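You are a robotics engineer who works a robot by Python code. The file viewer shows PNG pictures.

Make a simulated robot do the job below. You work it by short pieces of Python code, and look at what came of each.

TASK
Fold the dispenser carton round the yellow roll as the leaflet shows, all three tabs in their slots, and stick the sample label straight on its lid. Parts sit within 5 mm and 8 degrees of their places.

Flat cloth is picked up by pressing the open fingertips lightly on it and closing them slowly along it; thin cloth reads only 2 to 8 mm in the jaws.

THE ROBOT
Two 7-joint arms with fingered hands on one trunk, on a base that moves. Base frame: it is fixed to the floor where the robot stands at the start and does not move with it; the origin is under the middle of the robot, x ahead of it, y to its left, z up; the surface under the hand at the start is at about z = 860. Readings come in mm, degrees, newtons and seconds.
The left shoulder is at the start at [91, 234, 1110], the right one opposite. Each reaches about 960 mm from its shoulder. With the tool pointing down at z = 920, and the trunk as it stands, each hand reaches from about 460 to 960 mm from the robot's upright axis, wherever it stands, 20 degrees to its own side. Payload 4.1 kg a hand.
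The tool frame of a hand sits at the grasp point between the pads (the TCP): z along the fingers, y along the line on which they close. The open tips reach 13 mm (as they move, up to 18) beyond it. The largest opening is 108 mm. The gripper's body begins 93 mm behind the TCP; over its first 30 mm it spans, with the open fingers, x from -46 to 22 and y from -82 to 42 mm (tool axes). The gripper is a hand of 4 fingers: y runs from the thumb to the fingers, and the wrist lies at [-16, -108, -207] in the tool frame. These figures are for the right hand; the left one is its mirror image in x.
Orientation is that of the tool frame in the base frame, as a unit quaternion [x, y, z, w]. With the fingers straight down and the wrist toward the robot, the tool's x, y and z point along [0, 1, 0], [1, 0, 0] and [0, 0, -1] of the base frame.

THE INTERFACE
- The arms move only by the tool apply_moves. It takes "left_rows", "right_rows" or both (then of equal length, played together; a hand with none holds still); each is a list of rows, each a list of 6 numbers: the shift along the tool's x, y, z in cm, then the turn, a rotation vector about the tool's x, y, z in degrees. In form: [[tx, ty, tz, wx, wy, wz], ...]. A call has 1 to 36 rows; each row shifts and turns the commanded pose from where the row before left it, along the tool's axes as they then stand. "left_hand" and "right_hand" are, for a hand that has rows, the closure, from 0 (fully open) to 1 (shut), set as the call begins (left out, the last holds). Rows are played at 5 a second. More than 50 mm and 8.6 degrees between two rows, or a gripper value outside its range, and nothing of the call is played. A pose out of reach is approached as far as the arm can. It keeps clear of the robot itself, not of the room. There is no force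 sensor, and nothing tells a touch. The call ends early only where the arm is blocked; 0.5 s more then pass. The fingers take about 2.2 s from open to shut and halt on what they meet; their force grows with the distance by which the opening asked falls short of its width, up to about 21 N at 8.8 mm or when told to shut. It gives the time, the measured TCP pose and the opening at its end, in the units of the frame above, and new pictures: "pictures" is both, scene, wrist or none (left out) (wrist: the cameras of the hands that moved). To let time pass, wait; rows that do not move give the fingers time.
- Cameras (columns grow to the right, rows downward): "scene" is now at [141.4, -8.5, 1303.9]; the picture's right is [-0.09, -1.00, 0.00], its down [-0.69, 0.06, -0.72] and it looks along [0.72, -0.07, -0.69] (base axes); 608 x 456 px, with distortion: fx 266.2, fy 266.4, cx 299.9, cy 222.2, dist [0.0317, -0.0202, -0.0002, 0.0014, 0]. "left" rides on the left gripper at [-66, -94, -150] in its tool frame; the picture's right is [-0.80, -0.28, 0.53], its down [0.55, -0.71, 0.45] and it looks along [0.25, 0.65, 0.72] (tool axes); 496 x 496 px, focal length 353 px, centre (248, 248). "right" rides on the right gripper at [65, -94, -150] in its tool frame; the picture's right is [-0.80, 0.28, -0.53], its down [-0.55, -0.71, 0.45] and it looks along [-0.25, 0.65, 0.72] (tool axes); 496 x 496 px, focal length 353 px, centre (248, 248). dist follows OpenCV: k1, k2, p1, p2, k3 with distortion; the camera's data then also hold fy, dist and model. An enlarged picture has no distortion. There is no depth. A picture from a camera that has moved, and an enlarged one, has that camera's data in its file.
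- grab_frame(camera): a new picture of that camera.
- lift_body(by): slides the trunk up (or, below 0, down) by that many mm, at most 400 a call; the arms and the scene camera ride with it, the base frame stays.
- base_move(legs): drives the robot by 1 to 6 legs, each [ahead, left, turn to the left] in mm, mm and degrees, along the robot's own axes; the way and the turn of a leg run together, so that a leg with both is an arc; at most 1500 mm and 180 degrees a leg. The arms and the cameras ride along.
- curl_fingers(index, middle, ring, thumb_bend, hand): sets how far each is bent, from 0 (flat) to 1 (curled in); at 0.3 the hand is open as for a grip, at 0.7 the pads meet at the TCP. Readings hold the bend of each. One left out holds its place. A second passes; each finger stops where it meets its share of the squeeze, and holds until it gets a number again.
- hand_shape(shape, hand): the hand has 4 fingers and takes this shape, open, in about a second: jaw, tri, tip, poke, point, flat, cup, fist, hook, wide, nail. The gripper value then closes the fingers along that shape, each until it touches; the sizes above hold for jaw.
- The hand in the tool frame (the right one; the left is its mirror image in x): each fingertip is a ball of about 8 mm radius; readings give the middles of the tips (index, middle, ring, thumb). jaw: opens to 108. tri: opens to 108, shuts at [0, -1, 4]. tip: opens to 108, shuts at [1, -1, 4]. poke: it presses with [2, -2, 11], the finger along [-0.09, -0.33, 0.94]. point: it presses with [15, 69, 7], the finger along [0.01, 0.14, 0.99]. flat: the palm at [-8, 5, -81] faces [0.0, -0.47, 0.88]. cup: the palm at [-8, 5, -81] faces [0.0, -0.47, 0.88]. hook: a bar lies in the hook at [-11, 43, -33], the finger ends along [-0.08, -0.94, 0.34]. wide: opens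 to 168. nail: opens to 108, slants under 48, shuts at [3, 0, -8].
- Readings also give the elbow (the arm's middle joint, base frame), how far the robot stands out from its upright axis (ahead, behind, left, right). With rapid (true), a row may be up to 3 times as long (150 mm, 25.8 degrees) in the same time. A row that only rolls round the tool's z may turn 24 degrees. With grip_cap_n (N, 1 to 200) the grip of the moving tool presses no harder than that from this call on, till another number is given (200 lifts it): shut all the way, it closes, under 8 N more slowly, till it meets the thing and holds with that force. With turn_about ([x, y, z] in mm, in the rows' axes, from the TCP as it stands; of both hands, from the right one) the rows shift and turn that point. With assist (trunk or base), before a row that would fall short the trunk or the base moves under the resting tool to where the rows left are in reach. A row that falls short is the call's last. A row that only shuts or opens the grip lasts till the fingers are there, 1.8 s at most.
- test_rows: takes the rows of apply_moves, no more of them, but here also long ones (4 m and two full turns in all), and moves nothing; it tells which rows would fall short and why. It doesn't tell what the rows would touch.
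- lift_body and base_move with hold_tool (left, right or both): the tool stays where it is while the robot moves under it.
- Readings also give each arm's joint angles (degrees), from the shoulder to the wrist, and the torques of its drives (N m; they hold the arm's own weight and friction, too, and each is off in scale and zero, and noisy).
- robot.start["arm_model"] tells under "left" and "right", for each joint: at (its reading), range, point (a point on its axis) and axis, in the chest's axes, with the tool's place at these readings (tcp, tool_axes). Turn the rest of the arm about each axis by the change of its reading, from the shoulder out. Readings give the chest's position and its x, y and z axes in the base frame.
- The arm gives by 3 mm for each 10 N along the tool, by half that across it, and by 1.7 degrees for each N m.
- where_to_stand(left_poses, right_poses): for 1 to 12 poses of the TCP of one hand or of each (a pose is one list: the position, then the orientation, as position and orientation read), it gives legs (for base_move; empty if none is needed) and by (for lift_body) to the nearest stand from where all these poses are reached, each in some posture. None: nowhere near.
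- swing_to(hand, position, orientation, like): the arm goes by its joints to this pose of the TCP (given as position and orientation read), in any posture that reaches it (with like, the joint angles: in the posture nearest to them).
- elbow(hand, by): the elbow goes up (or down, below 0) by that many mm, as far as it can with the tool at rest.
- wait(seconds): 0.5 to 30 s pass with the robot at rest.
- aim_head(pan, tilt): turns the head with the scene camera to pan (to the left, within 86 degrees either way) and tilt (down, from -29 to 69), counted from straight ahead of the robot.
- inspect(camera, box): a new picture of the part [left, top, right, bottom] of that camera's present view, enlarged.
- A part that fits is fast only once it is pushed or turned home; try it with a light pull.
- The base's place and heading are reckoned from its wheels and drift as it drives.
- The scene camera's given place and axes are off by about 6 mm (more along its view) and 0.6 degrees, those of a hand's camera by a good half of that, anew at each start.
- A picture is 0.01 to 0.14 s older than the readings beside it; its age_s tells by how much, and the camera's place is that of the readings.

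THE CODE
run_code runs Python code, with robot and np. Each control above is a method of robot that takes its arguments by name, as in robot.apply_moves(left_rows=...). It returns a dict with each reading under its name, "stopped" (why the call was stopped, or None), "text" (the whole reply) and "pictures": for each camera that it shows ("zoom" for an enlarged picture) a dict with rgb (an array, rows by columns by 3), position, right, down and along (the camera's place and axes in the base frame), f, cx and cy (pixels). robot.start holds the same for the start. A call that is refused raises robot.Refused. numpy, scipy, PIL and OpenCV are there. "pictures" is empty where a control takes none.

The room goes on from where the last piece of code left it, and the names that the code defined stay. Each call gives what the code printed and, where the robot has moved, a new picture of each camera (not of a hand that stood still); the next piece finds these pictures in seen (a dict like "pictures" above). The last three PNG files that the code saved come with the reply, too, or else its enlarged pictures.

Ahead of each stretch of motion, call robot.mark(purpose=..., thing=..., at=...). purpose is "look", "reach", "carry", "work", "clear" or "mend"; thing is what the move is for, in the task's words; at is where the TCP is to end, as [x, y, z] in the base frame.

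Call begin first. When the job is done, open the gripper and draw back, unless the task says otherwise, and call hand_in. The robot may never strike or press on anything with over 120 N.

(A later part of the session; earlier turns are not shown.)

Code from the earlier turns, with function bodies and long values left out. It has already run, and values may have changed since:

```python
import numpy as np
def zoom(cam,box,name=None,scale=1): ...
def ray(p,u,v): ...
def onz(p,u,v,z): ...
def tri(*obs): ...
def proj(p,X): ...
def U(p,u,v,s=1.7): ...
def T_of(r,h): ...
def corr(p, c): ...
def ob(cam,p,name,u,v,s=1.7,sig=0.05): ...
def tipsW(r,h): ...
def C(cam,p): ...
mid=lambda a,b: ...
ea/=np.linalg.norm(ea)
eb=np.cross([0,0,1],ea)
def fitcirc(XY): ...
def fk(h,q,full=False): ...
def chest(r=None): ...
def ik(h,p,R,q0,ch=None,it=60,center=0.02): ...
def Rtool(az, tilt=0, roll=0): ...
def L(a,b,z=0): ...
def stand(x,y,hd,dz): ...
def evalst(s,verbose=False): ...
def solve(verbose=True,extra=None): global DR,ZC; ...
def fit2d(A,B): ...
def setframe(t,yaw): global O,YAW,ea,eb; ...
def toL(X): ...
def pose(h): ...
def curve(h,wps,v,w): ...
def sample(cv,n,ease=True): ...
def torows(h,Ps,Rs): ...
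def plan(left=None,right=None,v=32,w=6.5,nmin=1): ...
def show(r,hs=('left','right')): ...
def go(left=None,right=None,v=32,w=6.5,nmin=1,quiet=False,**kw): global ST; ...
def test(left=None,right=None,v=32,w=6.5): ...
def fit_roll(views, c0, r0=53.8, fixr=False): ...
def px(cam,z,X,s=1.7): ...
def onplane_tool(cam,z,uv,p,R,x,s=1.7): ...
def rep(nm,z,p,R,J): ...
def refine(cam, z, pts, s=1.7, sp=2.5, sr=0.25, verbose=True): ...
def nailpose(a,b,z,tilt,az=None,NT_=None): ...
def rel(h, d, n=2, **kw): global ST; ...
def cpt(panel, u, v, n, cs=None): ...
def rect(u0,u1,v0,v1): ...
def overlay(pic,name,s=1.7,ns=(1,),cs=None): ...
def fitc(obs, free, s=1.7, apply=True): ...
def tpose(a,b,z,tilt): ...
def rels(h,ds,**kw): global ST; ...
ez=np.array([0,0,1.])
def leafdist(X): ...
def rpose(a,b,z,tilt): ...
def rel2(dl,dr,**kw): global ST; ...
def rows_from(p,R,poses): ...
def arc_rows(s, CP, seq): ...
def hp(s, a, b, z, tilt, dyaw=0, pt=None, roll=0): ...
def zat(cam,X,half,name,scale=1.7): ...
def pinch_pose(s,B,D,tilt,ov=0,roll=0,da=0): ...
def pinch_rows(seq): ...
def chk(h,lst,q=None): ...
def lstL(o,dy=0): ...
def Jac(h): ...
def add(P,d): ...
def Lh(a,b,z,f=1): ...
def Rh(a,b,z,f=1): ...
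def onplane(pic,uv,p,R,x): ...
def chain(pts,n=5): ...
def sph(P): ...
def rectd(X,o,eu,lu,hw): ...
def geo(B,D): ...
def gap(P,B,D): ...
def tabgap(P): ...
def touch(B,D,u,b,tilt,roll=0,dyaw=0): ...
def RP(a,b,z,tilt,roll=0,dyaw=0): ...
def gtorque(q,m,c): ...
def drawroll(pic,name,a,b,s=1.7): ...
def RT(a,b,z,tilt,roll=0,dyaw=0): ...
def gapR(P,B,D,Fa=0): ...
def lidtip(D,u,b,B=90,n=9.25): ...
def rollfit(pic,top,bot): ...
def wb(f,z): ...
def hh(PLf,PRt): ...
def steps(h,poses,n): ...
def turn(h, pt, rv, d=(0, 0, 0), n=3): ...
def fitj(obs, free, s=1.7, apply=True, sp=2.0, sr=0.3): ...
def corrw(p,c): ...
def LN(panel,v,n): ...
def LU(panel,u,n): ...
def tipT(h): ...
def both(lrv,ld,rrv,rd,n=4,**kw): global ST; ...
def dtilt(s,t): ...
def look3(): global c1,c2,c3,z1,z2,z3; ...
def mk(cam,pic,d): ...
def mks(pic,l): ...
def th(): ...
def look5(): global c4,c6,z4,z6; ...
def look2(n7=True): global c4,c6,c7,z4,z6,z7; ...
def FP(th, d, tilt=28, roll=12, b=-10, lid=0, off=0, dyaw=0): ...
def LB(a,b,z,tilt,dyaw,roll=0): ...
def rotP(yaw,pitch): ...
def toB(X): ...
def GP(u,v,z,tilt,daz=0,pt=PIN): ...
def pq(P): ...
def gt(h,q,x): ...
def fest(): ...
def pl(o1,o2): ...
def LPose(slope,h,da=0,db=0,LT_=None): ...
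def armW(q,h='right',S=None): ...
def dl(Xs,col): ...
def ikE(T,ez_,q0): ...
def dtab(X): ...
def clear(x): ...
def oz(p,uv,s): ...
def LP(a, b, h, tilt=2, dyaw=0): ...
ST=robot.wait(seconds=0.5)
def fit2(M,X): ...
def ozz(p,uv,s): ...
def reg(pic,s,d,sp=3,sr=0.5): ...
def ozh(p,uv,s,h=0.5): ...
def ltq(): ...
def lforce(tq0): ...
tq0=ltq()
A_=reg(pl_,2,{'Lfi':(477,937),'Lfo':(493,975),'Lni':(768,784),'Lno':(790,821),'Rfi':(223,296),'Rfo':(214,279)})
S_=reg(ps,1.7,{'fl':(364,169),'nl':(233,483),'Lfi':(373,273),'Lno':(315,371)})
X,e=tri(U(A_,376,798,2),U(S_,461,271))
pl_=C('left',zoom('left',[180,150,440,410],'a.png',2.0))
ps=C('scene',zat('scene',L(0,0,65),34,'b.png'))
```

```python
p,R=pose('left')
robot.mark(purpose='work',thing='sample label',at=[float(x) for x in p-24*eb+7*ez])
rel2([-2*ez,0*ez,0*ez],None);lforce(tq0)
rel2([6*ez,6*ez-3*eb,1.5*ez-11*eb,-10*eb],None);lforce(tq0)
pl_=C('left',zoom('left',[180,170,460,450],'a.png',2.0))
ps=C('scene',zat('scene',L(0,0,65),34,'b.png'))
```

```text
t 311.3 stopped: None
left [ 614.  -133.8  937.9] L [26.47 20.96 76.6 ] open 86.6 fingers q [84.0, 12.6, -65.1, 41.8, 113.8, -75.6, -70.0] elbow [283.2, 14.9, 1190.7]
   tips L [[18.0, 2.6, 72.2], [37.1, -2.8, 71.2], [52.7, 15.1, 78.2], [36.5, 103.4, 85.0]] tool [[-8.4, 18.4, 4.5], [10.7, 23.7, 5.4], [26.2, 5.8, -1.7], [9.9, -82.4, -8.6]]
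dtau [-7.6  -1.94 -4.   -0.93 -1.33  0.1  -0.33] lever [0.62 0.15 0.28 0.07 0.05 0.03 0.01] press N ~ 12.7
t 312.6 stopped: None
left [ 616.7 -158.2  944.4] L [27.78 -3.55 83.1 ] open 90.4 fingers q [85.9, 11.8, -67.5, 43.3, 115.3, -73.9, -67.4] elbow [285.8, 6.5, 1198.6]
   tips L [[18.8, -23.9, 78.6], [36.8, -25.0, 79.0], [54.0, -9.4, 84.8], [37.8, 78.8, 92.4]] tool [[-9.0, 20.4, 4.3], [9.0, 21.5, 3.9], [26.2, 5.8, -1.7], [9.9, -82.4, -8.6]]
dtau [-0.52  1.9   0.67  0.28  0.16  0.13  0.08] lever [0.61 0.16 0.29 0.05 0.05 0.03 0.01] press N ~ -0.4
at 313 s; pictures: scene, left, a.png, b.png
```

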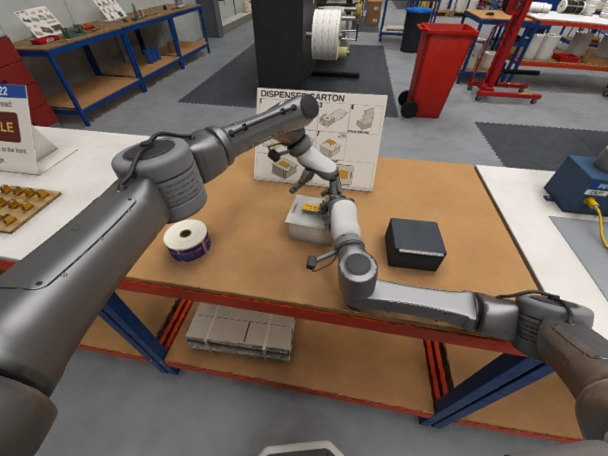

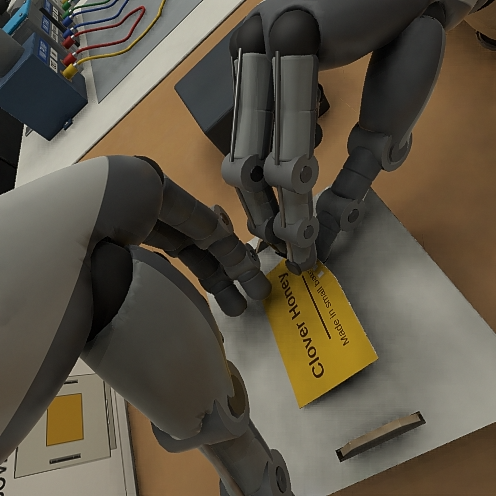

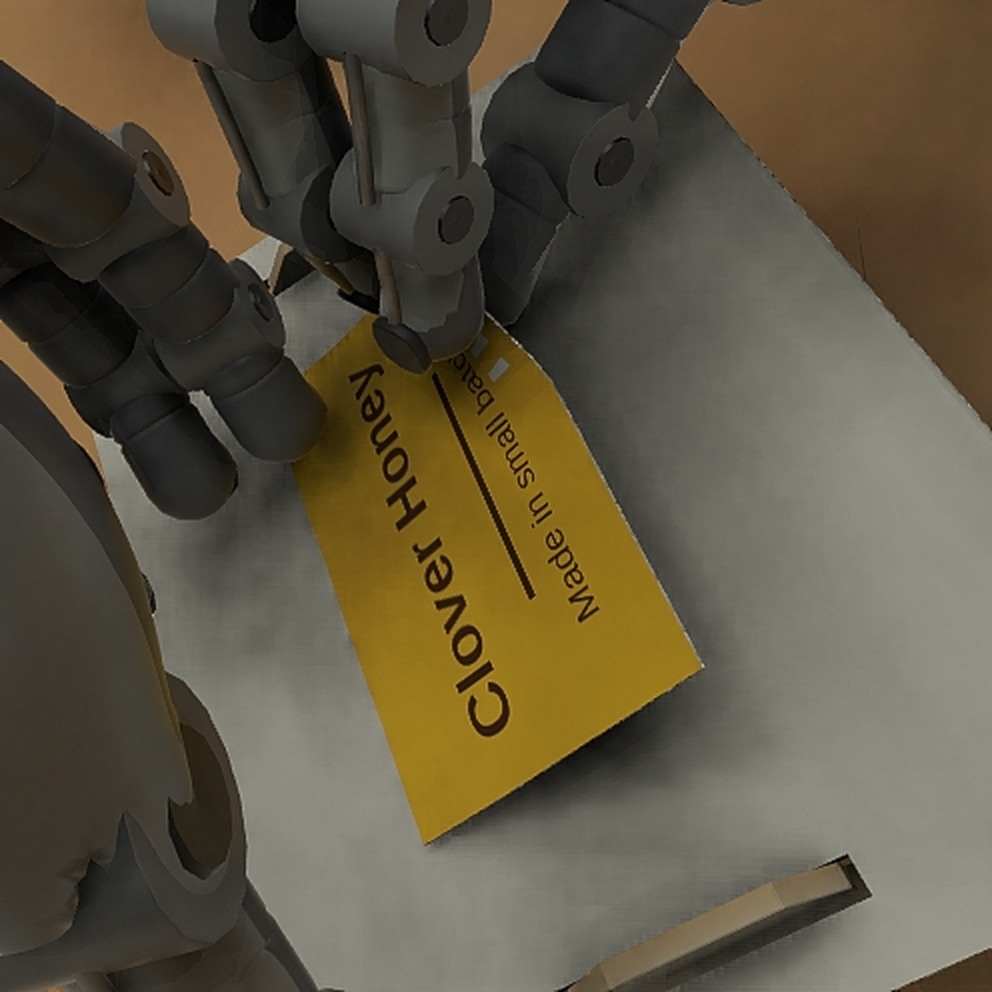

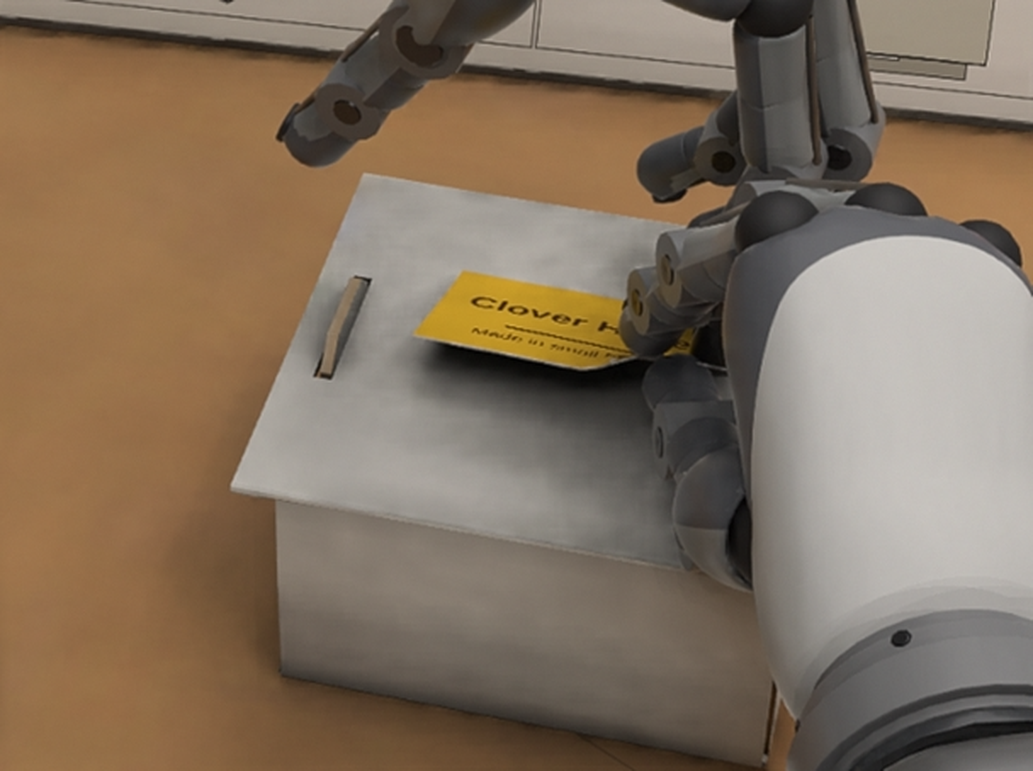

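```python
p,R=pose('left');tq1=ltq()
robot.mark(purpose='work',thing='sample label',at=[float(x) for x in p-7*ez])
rel2([-3.5*ez-0.3*ea,-3.5*ez,-2.5*ez,-1.5*ez],None);lforce(tq0)
pl_=C('left',zoom('left',[180,190,460,470],'a.png',2.0))
ps=C('scene',zat('scene',L(0,0,65),34,'b.png'))
pw=C('right',zoom('right',[130,230,300,400],'c.png',1.9))
```

```text
t 313.9 stopped: None
left [ 616.6 -157.1  937.3] L [27.74 -2.45 76.  ] open 89.7 fingers q [85.3, 11.2, -67.0, 42.1, 115.0, -73.8, -68.3] elbow [287.1, 5.6, 1190.9]
   tips L [[18.5, -21.6, 71.1], [38.2, -23.3, 71.5], [53.9, -8.3, 77.6], [37.9, 79.9, 84.7]] tool [[-9.2, 19.2, 4.9], [10.5, 20.8, 4.4], [26.2, 5.8, -1.7], [9.9, -82.4, -8.6]]
dtau [-5.2   0.07 -3.25 -0.93 -0.66 -0.29 -0.06] lever [0.61 0.15 0.29 0.06 0.05 0.03 0.01] press N ~ 8.6
at 314 s; pictures: scene, left, a.png, b.png, c.png
```

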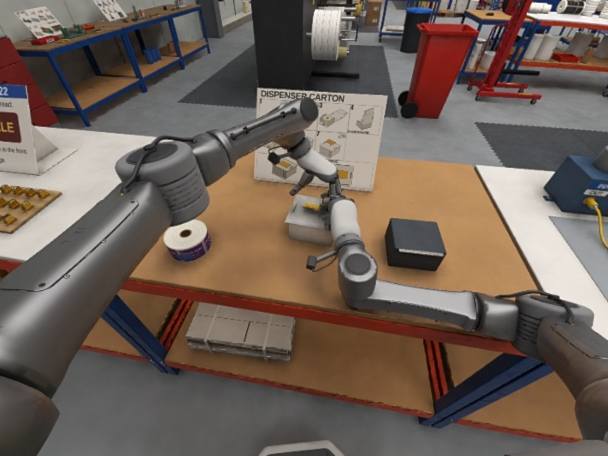

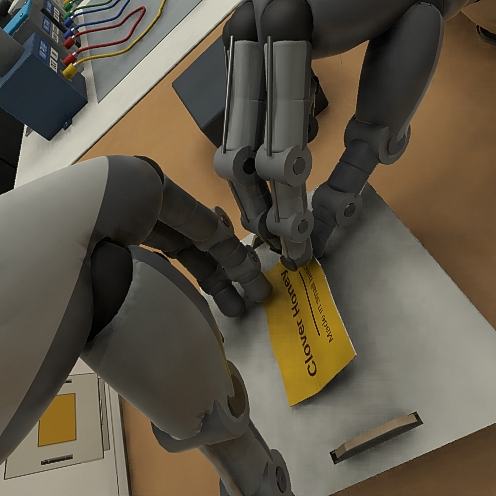

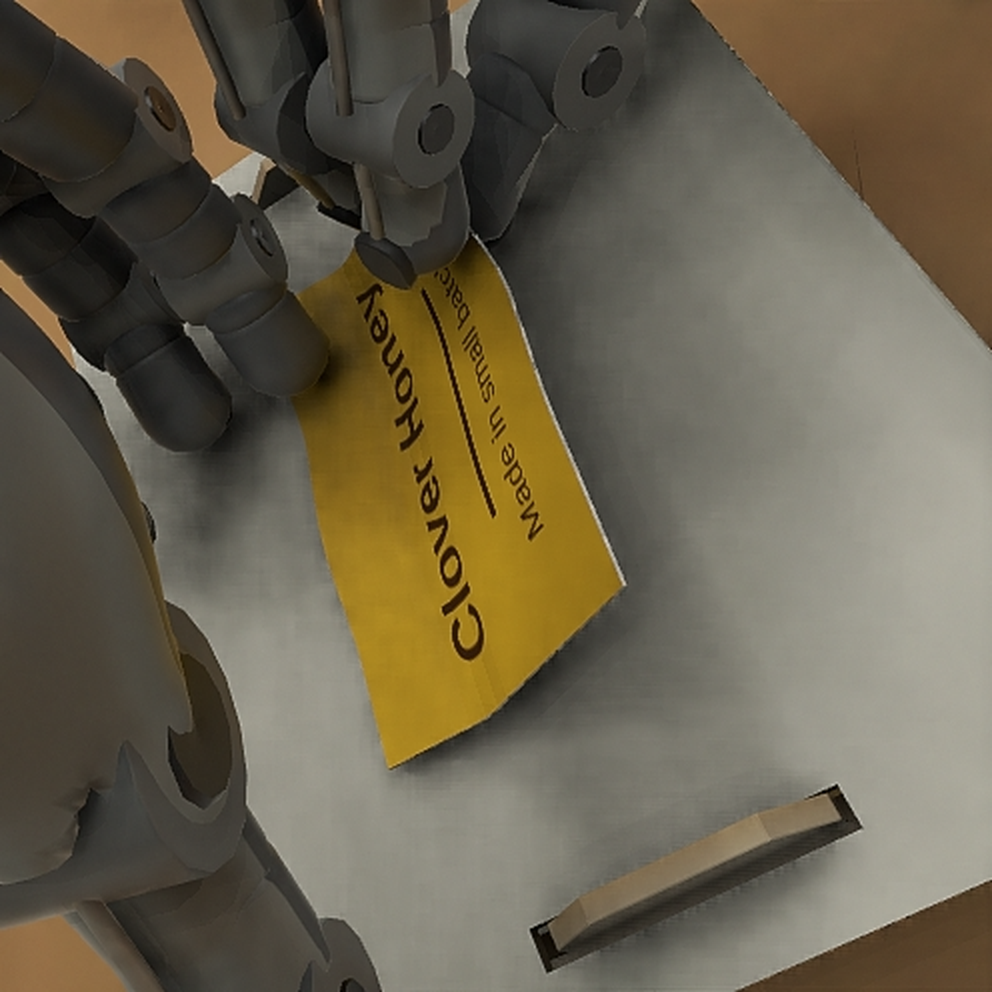

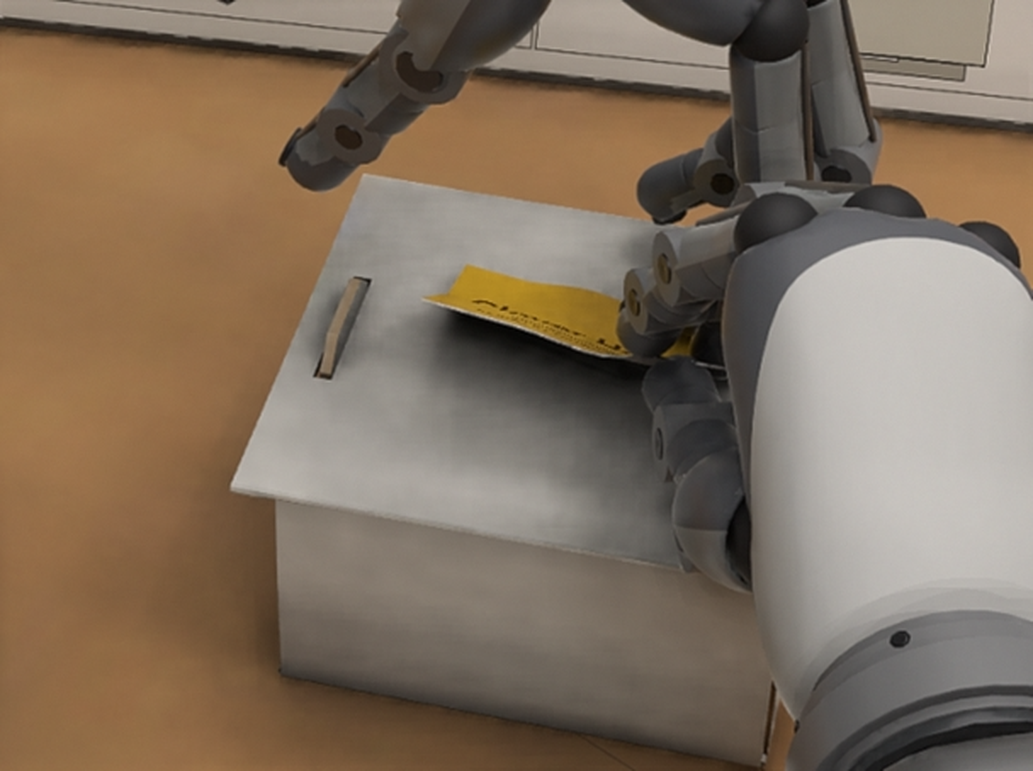

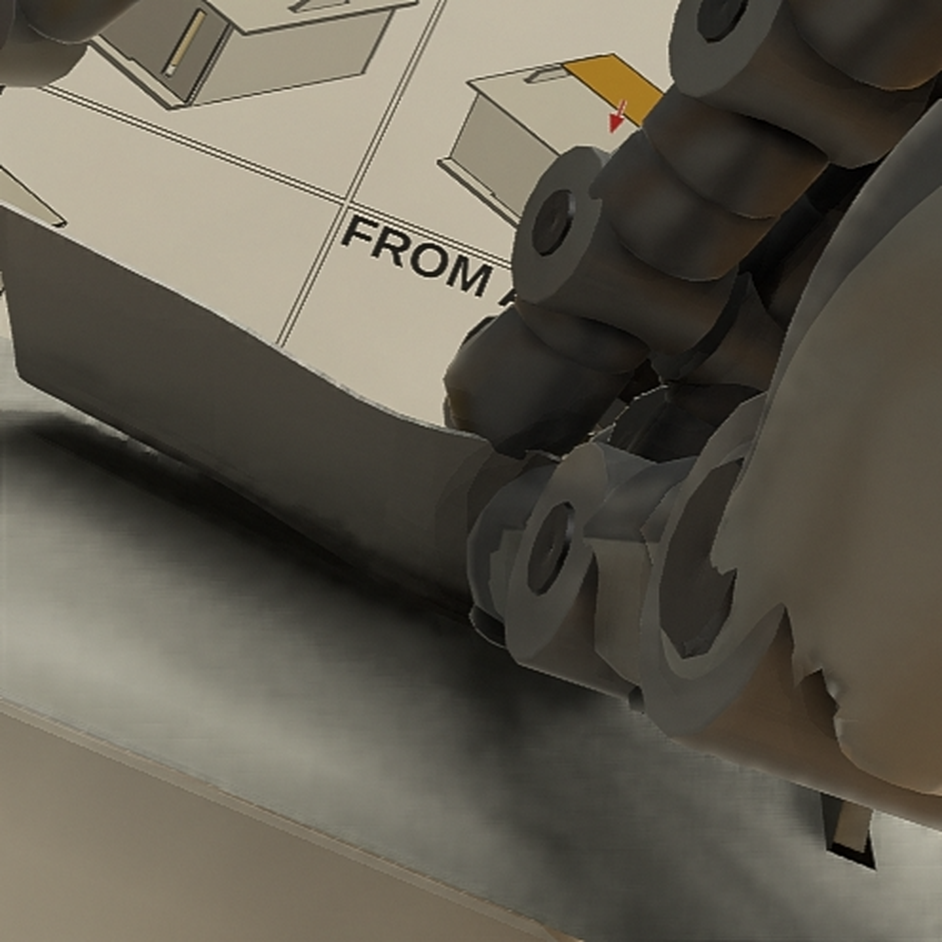

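```python
A_=reg(pl_,2,{'Lfi':(528,929),'Lfo':(546,972),'Lni':(838,784),'Lno':(863,826),'Rfo':(252,198)})
for nm,u in [('fl',(389,769)),('far1',(293,398)),('far2',(305,440)),('far3',(319,530)),('far4',(345,615)),('right edge',(300,293)),('hinge r',(347,262)),('hinge l',(490,718))]: print(nm,ozh(A_,u,2))
S_=reg(ps,1.7,{'fl':(362,174),'nl':(230,487),'Lfi':(370,278),'Lno':(313,376)})
for nm,a,b in [('fl',(389,769),(466,264)),('nl',(626,585),(421,298))]:
    X,e=tri(U(A_,*a,2),U(S_,*b));print(nm,np.round(toL(X),1),np.round(e,2))
p5=C('left',zoom('left',[230,230,330,330],'a.png',2.0))
```

```text
reg [-1.99  1.64 -1.15 -0.75 -0.54  0.86] rms px 2.25
fl [30.5 36. ]
far1 [ 25.4 -21.5]
far2 [ 25.9 -13.6]
far3 [28.7  1. ]
far4 [29.2 14.6]
right edge [ 17.7 -38.6]
hinge r [  8.  -38.7]
hinge l [14.8 36.1]
reg [ 0.53  0.09 -0.45  0.16  0.06 -0.19] rms px 1.26
fl [30.2 36.2 65.4] [0.18 0.18]
nl [-13.1  37.7  89.5] [0.38 0.38]
at 314 s; pictures: a.png
```

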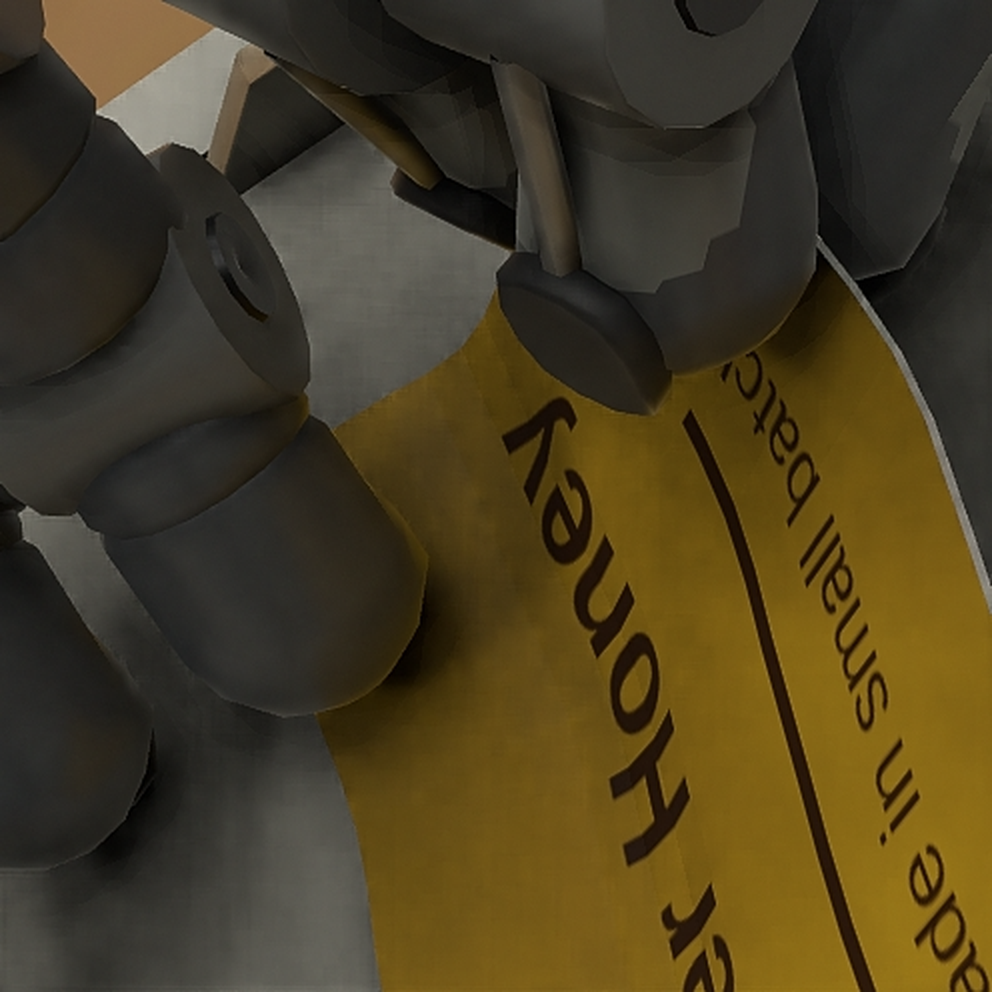

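```python
p,R=pose('right')
robot.mark(purpose='clear',thing='sample label',at=[float(x) for x in p-24*ea+2*ez])
ST=robot.curl_fingers(index=0.65,middle=0.65,hand='right');show(ST,['right'])
rel2(None,[-4*ea+0.5*ez,-6*ea+0.5*ez,-7*ea+0.5*ez,-7*ea+0.5*ez]);lforce(tq0);fest()
pl_=C('left',zoom('left',[180,170,480,470],'a.png',2.0))
ps=C('scene',zat('scene',L(0,0,65),34,'b.png'))
pw=C('right',zoom('right',[60,210,300,450],'c.png',1.9))
```

```text
t 315.2 stopped: None
right [ 575.4 -184.   950.5] L [-14.92 -26.96  89.2 ] open 8.4 fingers q [34.6, 40.5, -66.5, 108.8, -46.4, -69.9, 109.3] elbow [364.7, -633.9, 969.1]
   tips L [[-8.1, -13.6, 97.3], [-1.5, -31.2, 91.2], [-58.2, -79.9, 120.6], [-19.7, -25.2, 79.8]] tool [[11.7, 11.1, 5.5], [-7.9, 9.6, 6.8], [-27.4, -3.7, -70.0], [1.2, -10.3, 2.7]]
t 316.5 stopped: None
right [ 552.5 -185.5  951.7] L [-37.87 -27.15  90.4 ] open 8.4 fingers q [33.0, 39.7, -66.9, 112.0, -47.5, -72.4, 106.9] elbow [354.5, -629.4, 963.3]
   tips L [[-31.1, -13.8, 98.5], [-24.5, -31.3, 92.4], [-81.2, -80.1, 121.8], [-42.6, -25.4, 81.0]] tool [[11.7, 11.1, 5.5], [-7.9, 9.6, 6.8], [-27.4, -3.7, -70.0], [1.2, -10.3, 2.7]]
dtau [-4.92  2.38 -3.54 -1.1  -1.17 -0.51 -0.03] lever [0.61 0.16 0.29 0.06 0.05 0.03 0.01] press N ~ 7.8
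excess wrist torque [-0.03  0.01 -0.17] all [14.49, 5.72, 8.92, 7.53, -0.99, -0.08, -0.13]
at 316 s; pictures: scene, right, a.png, b.png, c.png
```

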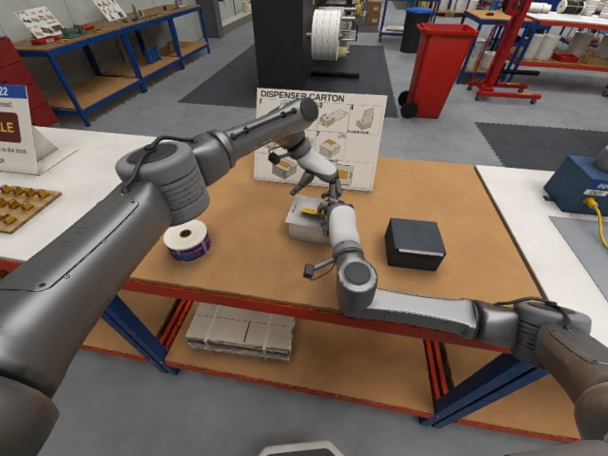

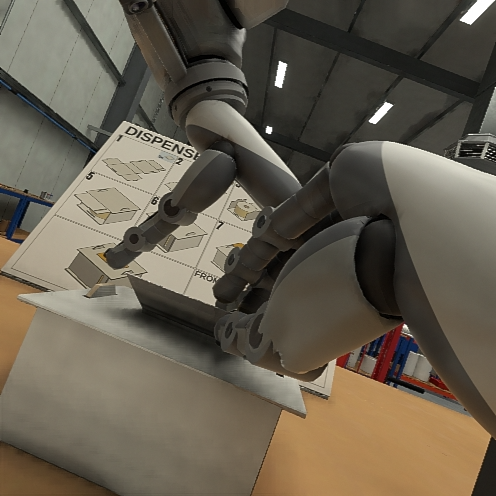

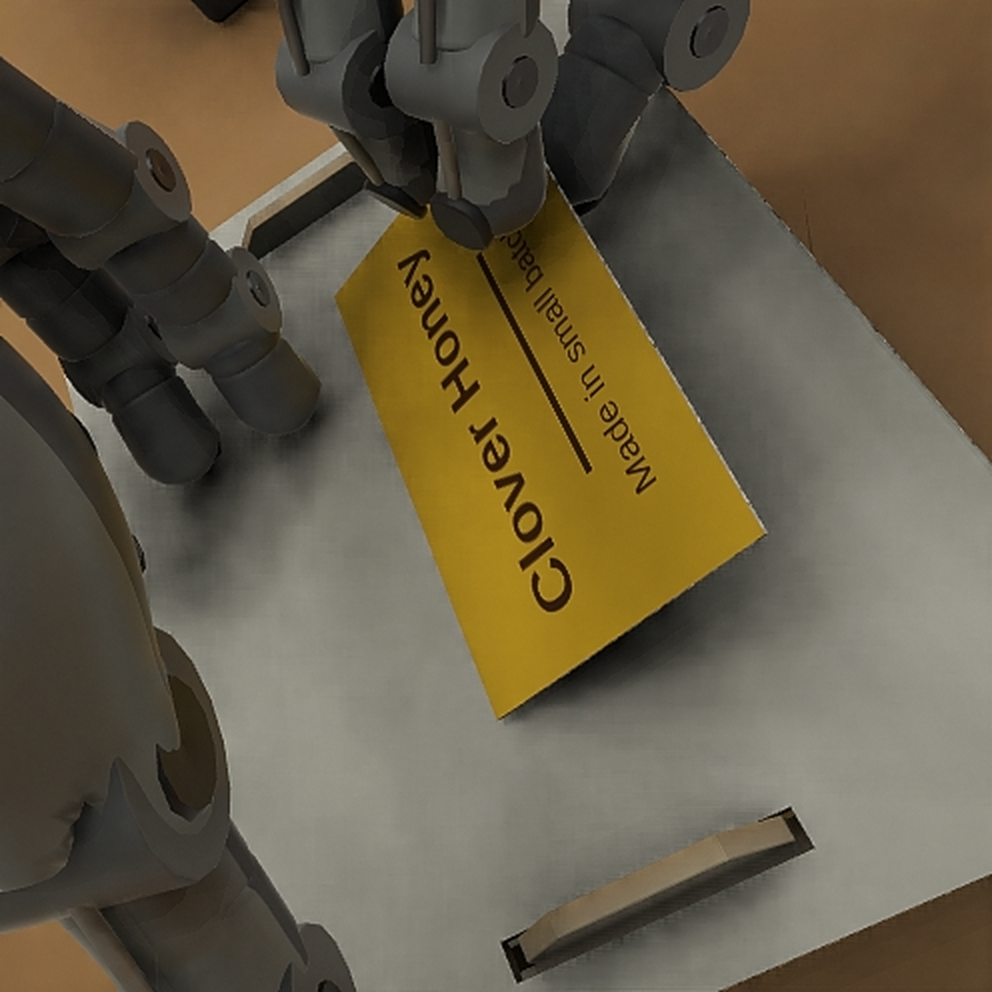

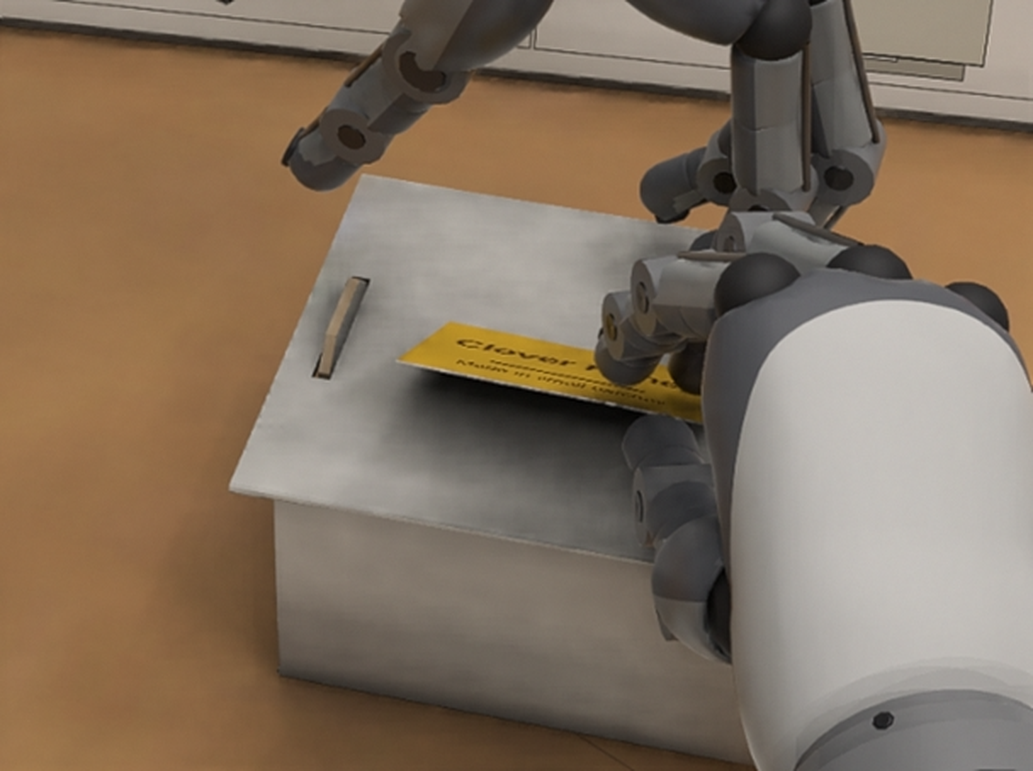

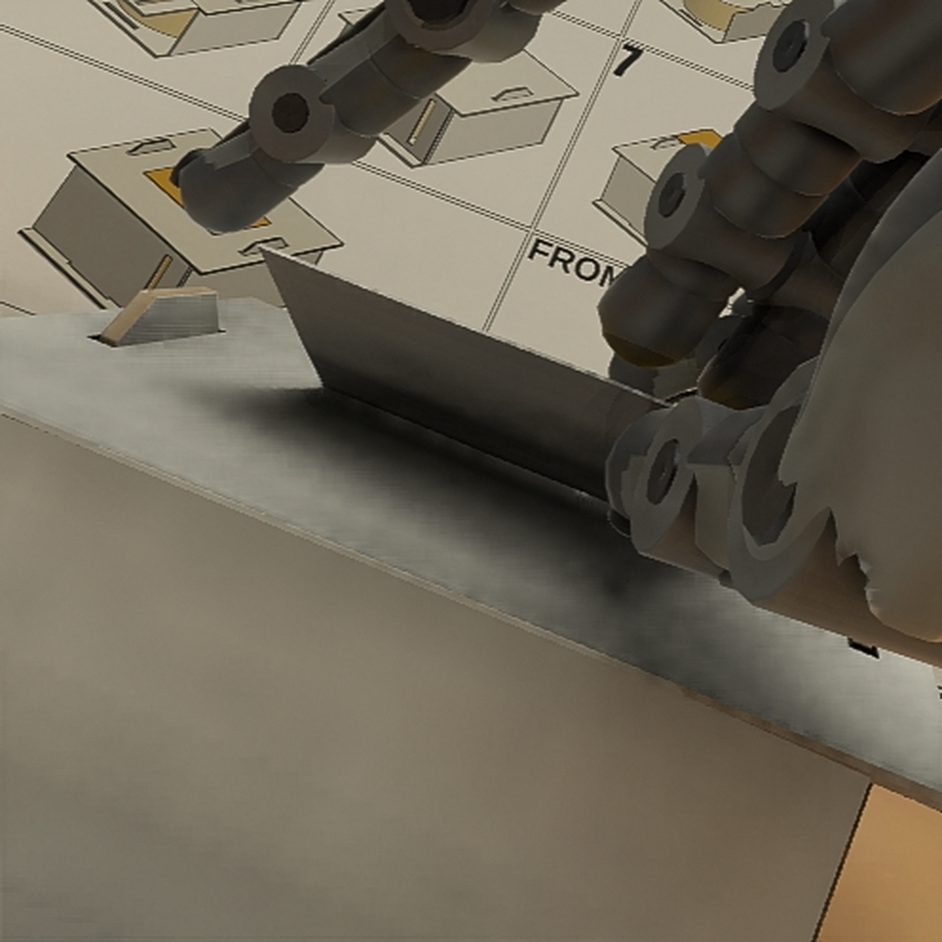

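```python
A_=reg(pl_,2,{'Lfi':(500,942),'Lfo':(517,983),'Lni':(791,806),'Lno':(816,846),'nr':(667,86)},sp=2,sr=0.2)
S_=reg(ps,1.7,{'fl':(362,174),'nl':(229,488),'Lfi':(369,278),'Lno':(312,377)})
for nm,u in [('fl',(499,719)),('fr',(334,296))]: print(nm,ozh(A_,u,2))
for nm,a,b in [('fl',(499,719),(447,322)),('nl',(768,533),(396,361))]:
    X,e=tri(U(A_,*a,2),U(S_,*b));print(nm,np.round(toL(X),1),np.round(e,2))
print('scene far',ozh(S_,(447,322),1.7),ozh(S_,(595,349),1.7))
print(np.round(toL(tipsW(ST,'right')),1),np.round(toL(tipsW(ST,'left')),1))
p5=C('right',zoom('right',[190,290,270,370],'a.png',1.9))
p6=C('left',zoom('left',[300,190,380,270],'b.png',1.9))
```

```text
reg [-0.86 12.29 19.28 -3.91  1.65  3.23] rms px 16.78
reg [ 1.48  0.06 -0.41  0.15  0.09 -0.15] rms px 1.2
fl [12.  31.9]
fr [ 13.4 -58.7]
fl [10.4 34.1 64.8] [2.3 2.3]
nl [-37.   35.6  91.8] [1.76 1.76]
scene far [ 8.7 35.7] [ 7.8 -2.4]
[[-31.1 -13.8  98.5]
 [-24.5 -31.3  92.4]
 [-81.2 -80.1 121.8]
 [-42.6 -25.4  81. ]] [[ 16.7 -23.1  73.9]
 [ 35.8 -24.1  74.5]
 [ 52.7  -9.6  79.9]
 [ 36.5  78.6  86.9]]
at 316 s; pictures: a.png, b.png
```

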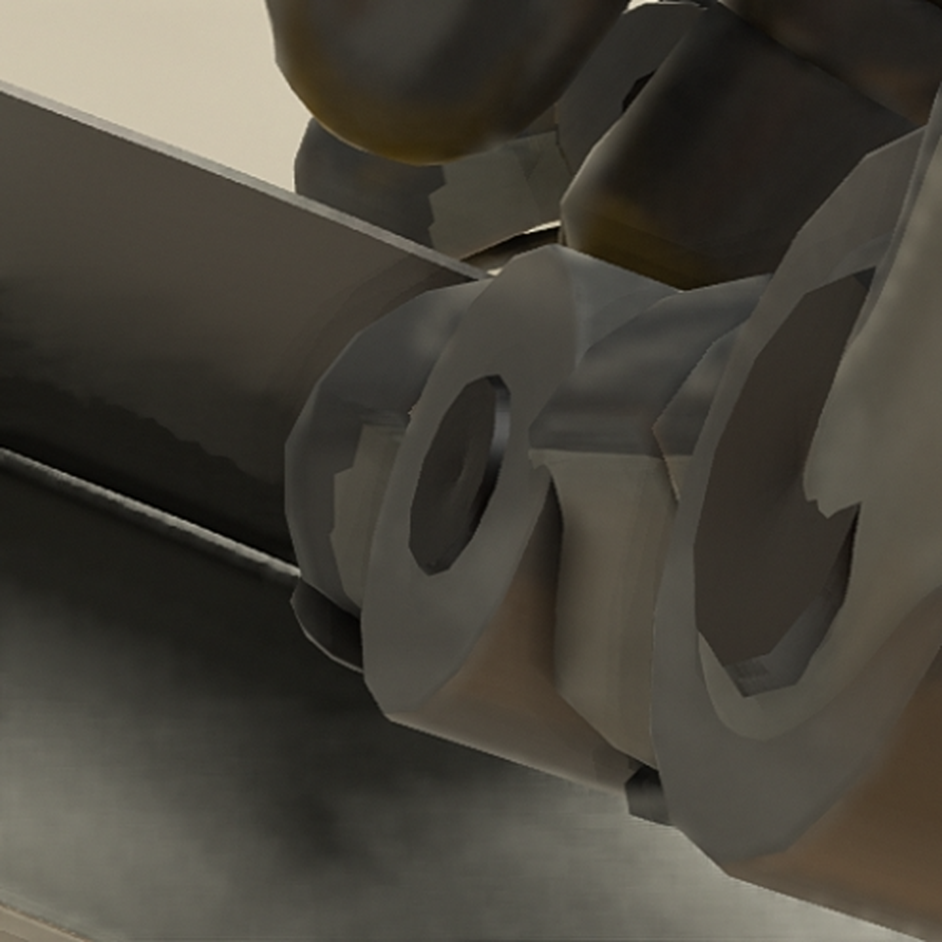

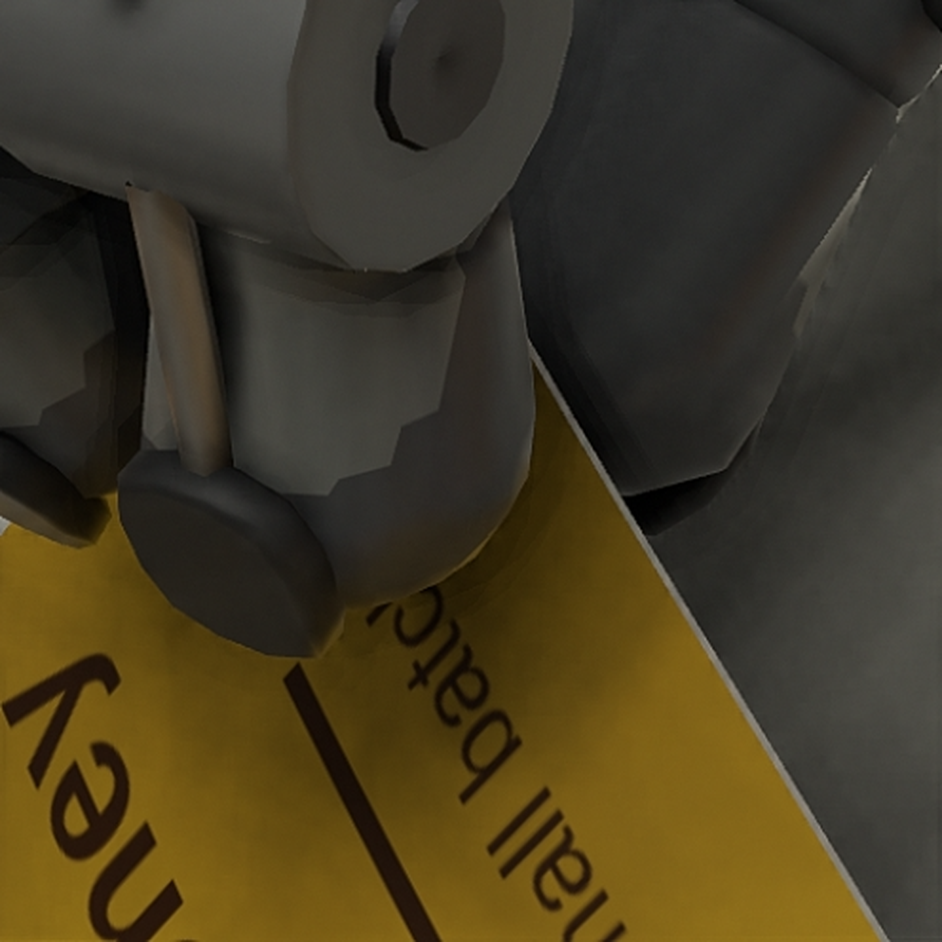

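```python
A_=reg(pl_,2,{'Lfi':(500,942),'Lfo':(517,983),'Lni':(791,806),'Lno':(816,846)},sp=2,sr=0.2)
for nm,u in [('fl',(499,719)),('fr',(334,296)),('lid near edge',(700,125)),('lid near edge',(985,455))]: print(nm,ozh(A_,u,2))
for nm,a,b in [('fl',(499,719),(447,322)),('nl',(768,533),(396,361))]:
    X,e=tri(U(A_,*a,2),U(S_,*b));print(nm,np.round(toL(X),1),np.round(e,2))
```

```text
reg [-0.77  0.11  0.78  0.01  0.    0.01] rms px 1.61
fl [ 8.4 35.3]
fr [  3.9 -40.6]
lid near edge [-61.3 -29.2]
lid near edge [-61.3  34.4]
fl [ 8.2 35.5 64.8] [0.06 0.06]
nl [-34.8  38.   88.2] [0.25 0.25]
at 316 s; pictures: none, as the robot has not moved
```

```python
IDX=np.array([-9.7,50,4.5])
H0=LP(-1,12,32,20,0)
pL,RL=pose('left')
test(left=[(pL+14*ez+6*eb,RL),H0,LP(-1,8,0,20,0),LP(-18,-28,0,20,0)],v=20,w=6)
robot.mark(purpose='mend',thing='sample label',at=[float(x) for x in H0[0]])
go(left=[(pL+14*ez+6*eb,RL),H0],v=18,w=6)
ST=robot.curl_fingers(index=0.39,middle=0.39,hand='left');show(ST,['left'])
pl_=C('left',zoom('left',[130,100,480,450],'a.png',2.0))
ps=C('scene',zat('scene',L(0,0,70),38,'b.png'))
pw=C('right',zoom('right',[30,150,300,420],'c.png',1.9))
```

```text
9 every row is in reach
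left fingertips at the last pose, as now bent (base frame): [[571.0, -154.0, 916.0], [590.0, -155.0, 918.0], [606.0, -137.0, 918.0], [586.0, -54.0, 894.0]]
t 318.2 stopped: None
left [595.3 -94.5 946.5] L [10.04 61.26 85.2 ] open 90.5 fingers q [77.4, 19.8, -55.5, 41.0, 125.9, -79.8, -81.2] elbow [258.0, 71.1, 1163.9]
   tips L [[2.2, 39.0, 87.9], [19.5, 40.0, 88.6], [36.2, 56.3, 88.8], [20.1, 141.7, 65.5]] tool [[-7.8, 21.9, 5.0], [9.5, 21.1, 4.0], [26.2, 5.8, -1.7], [9.9, -82.4, -8.6]]
   err left [ 1.3   0.81 -5.73] [ 0.31 -0.13 -0.1 ] rows 6
t 319.3 stopped: None
left [595.1 -94.6 946.1] L [ 9.84 61.17 84.8 ] open 118.2 fingers q [77.4, 19.8, -55.6, 41.0, 125.9, -79.8, -81.1] elbow [258.0, 71.1, 1163.9]
   tips L [[0.6, 14.2, 97.7], [20.3, 14.7, 97.3], [36.0, 56.2, 88.4], [19.9, 141.7, 65.3]] tool [[-9.1, 48.6, 3.6], [10.6, 48.0, 3.8], [26.2, 5.8, -1.7], [9.9, -82.4, -8.6]]
at 319 s; pictures: scene, left, a.png, b.png, c.png
```

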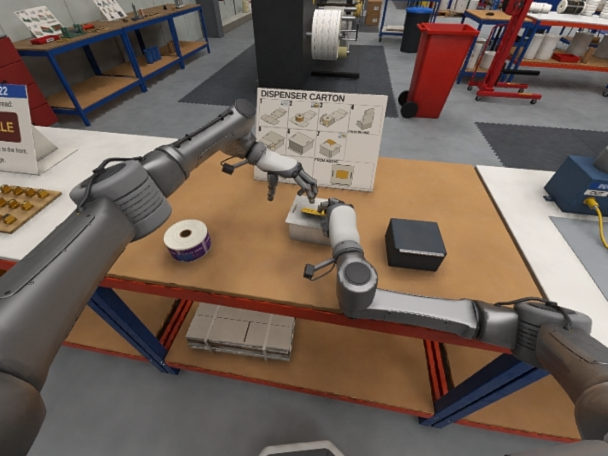

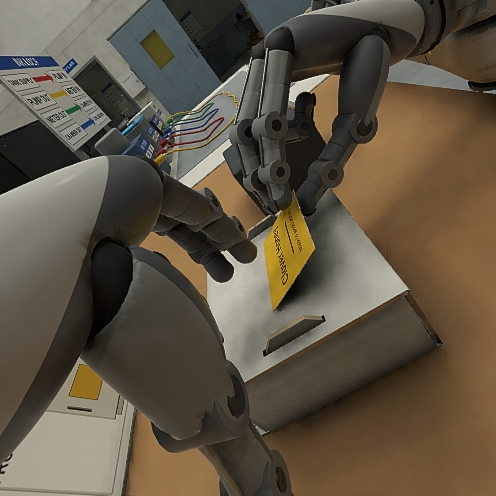

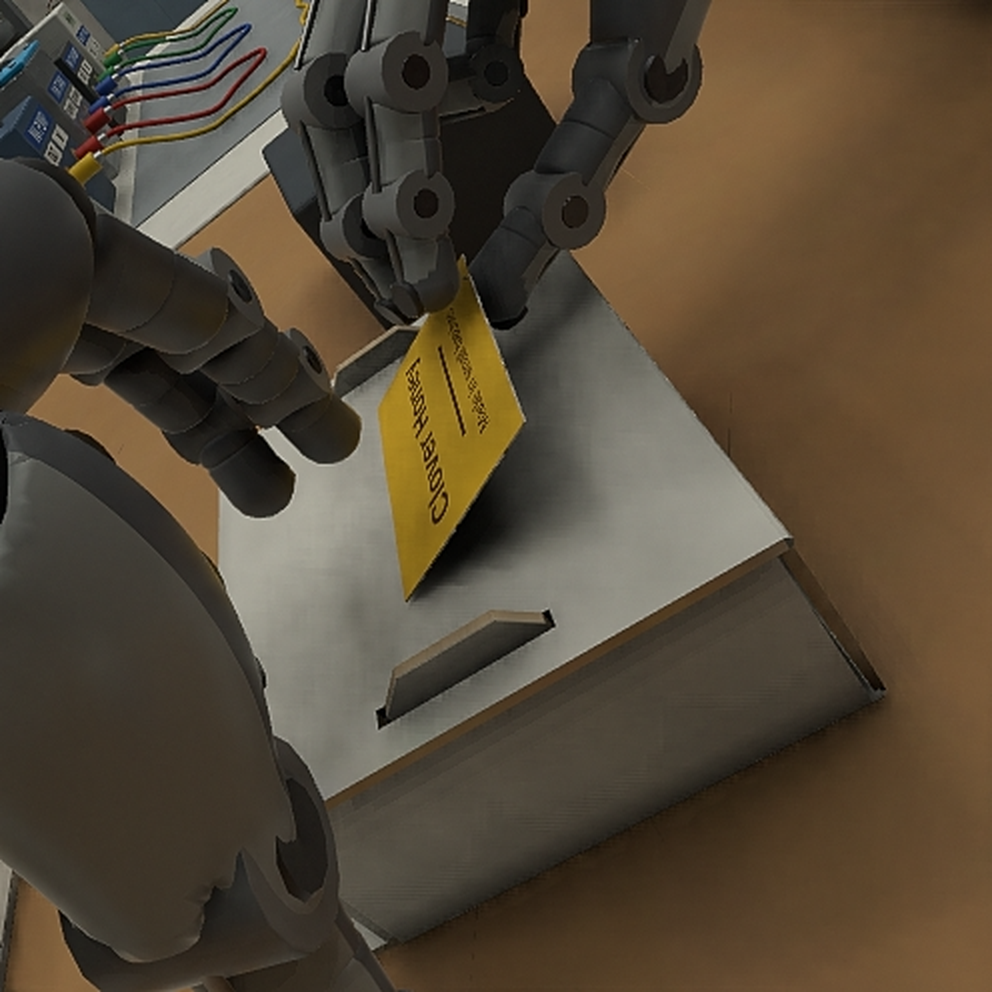

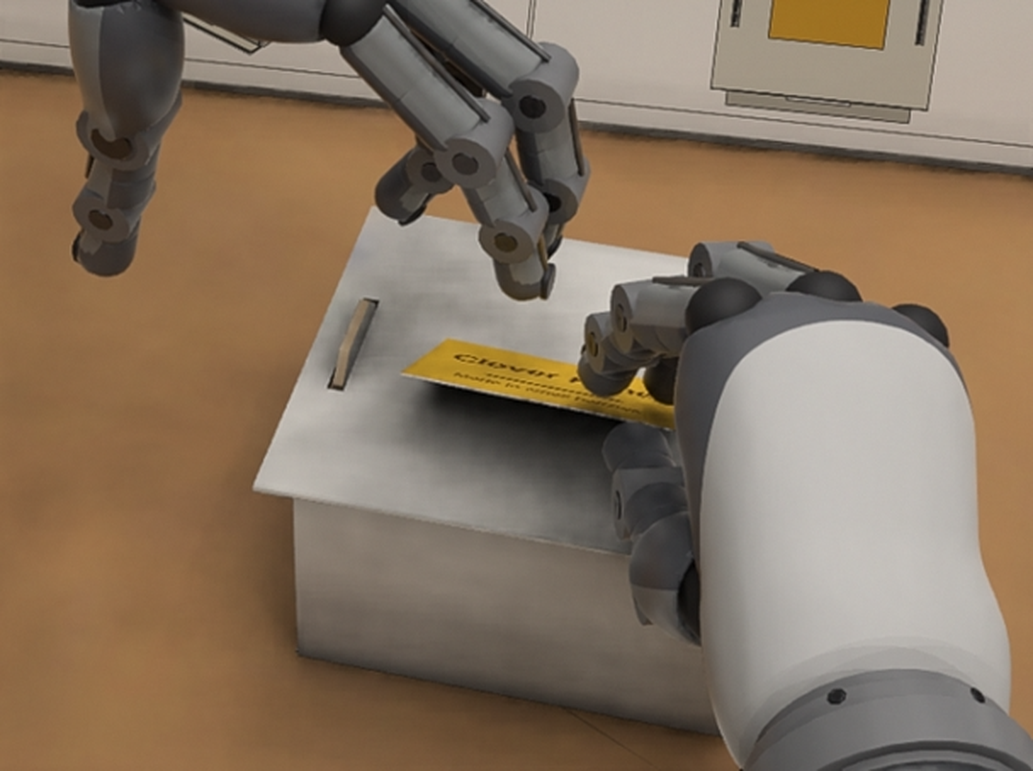

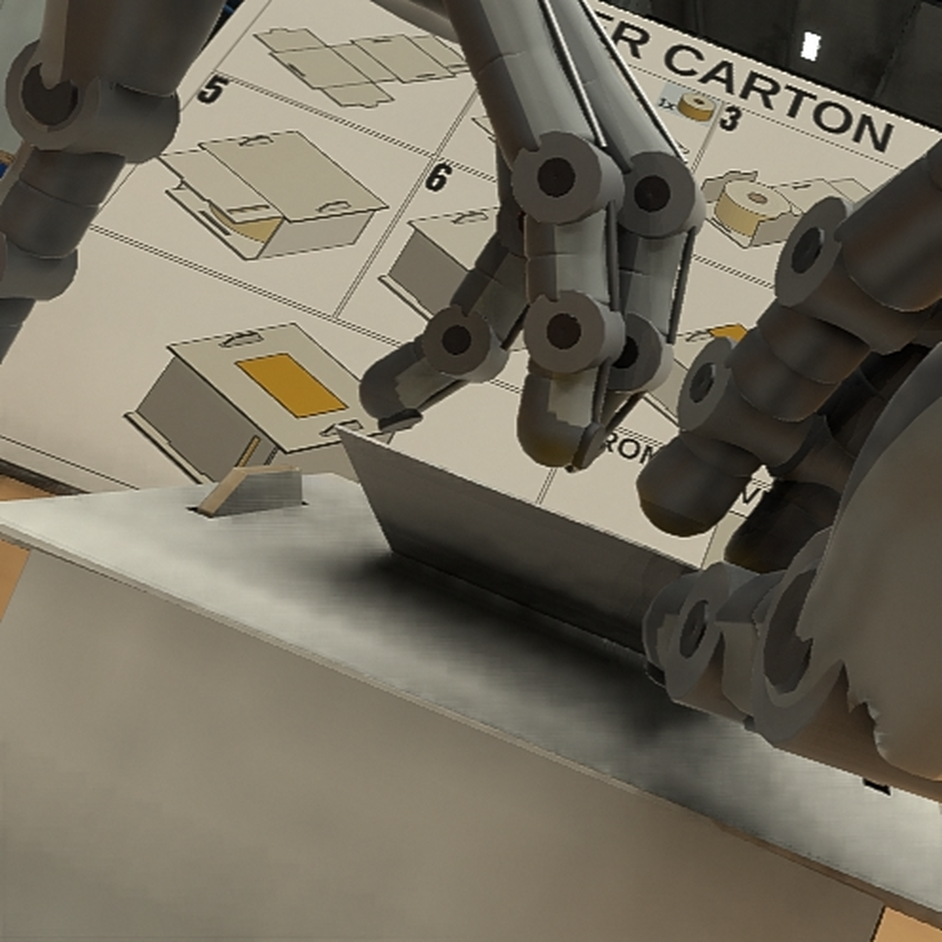

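```python
ST=robot.curl_fingers(ring=0.38,hand='left');show(ST,['left'])
p,R=pose('right')
robot.mark(purpose='mend',thing='sample label',at=[float(x) for x in p+21*ea+5*eb-5*ez])
rel2(None,[4*ea+1*eb-0.5*ez,6*ea+1.5*eb-1.2*ez,6*ea+1.5*eb-1.6*ez,4.5*ea+1*eb-1.2*ez]);fest()
pl_=C('left',zoom('left',[200,150,430,380],'a.png',2.0))
ps=C('scene',zat('scene',L(0,0,70),38,'b.png'))
pw=C('right',zoom('right',[30,190,300,460],'c.png',1.9))
```

```text
t 320.6 stopped: None
left [595.1 -94.6 946. ] L [ 9.84 61.17 84.7 ] open 118.6 fingers q [77.4, 19.8, -55.6, 41.0, 125.9, -79.8, -81.1] elbow [258.0, 71.1, 1163.9]
   tips L [[1.5, 13.0, 97.5], [19.9, 13.4, 97.1], [37.0, 24.8, 95.6], [19.9, 141.7, 65.2]] tool [[-8.2, 49.7, 4.1], [10.2, 49.2, 4.3], [27.2, 37.9, 1.9], [9.9, -82.4, -8.6]]
t 321.8 stopped: None
right [ 571.8 -178.2  946.6] L [-18.19 -20.96  85.3 ] open 8.4 fingers q [34.4, 39.5, -66.6, 108.2, -47.0, -70.0, 109.1] elbow [364.5, -624.4, 968.0]
   tips L [[-11.4, -7.6, 93.4], [-4.8, -25.1, 87.3], [-61.3, -74.0, 116.9], [-23.0, -19.2, 75.9]] tool [[11.7, 11.1, 5.5], [-7.9, 9.6, 6.8], [-27.4, -3.7, -70.0], [1.2, -10.3, 2.7]]
excess wrist torque [-0.17  0.04 -0.12] all [15.29, 5.51, 8.84, 7.57, -1.09, -0.09, -0.08]
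at 322 s; pictures: scene, right, a.png, b.png, c.png
```

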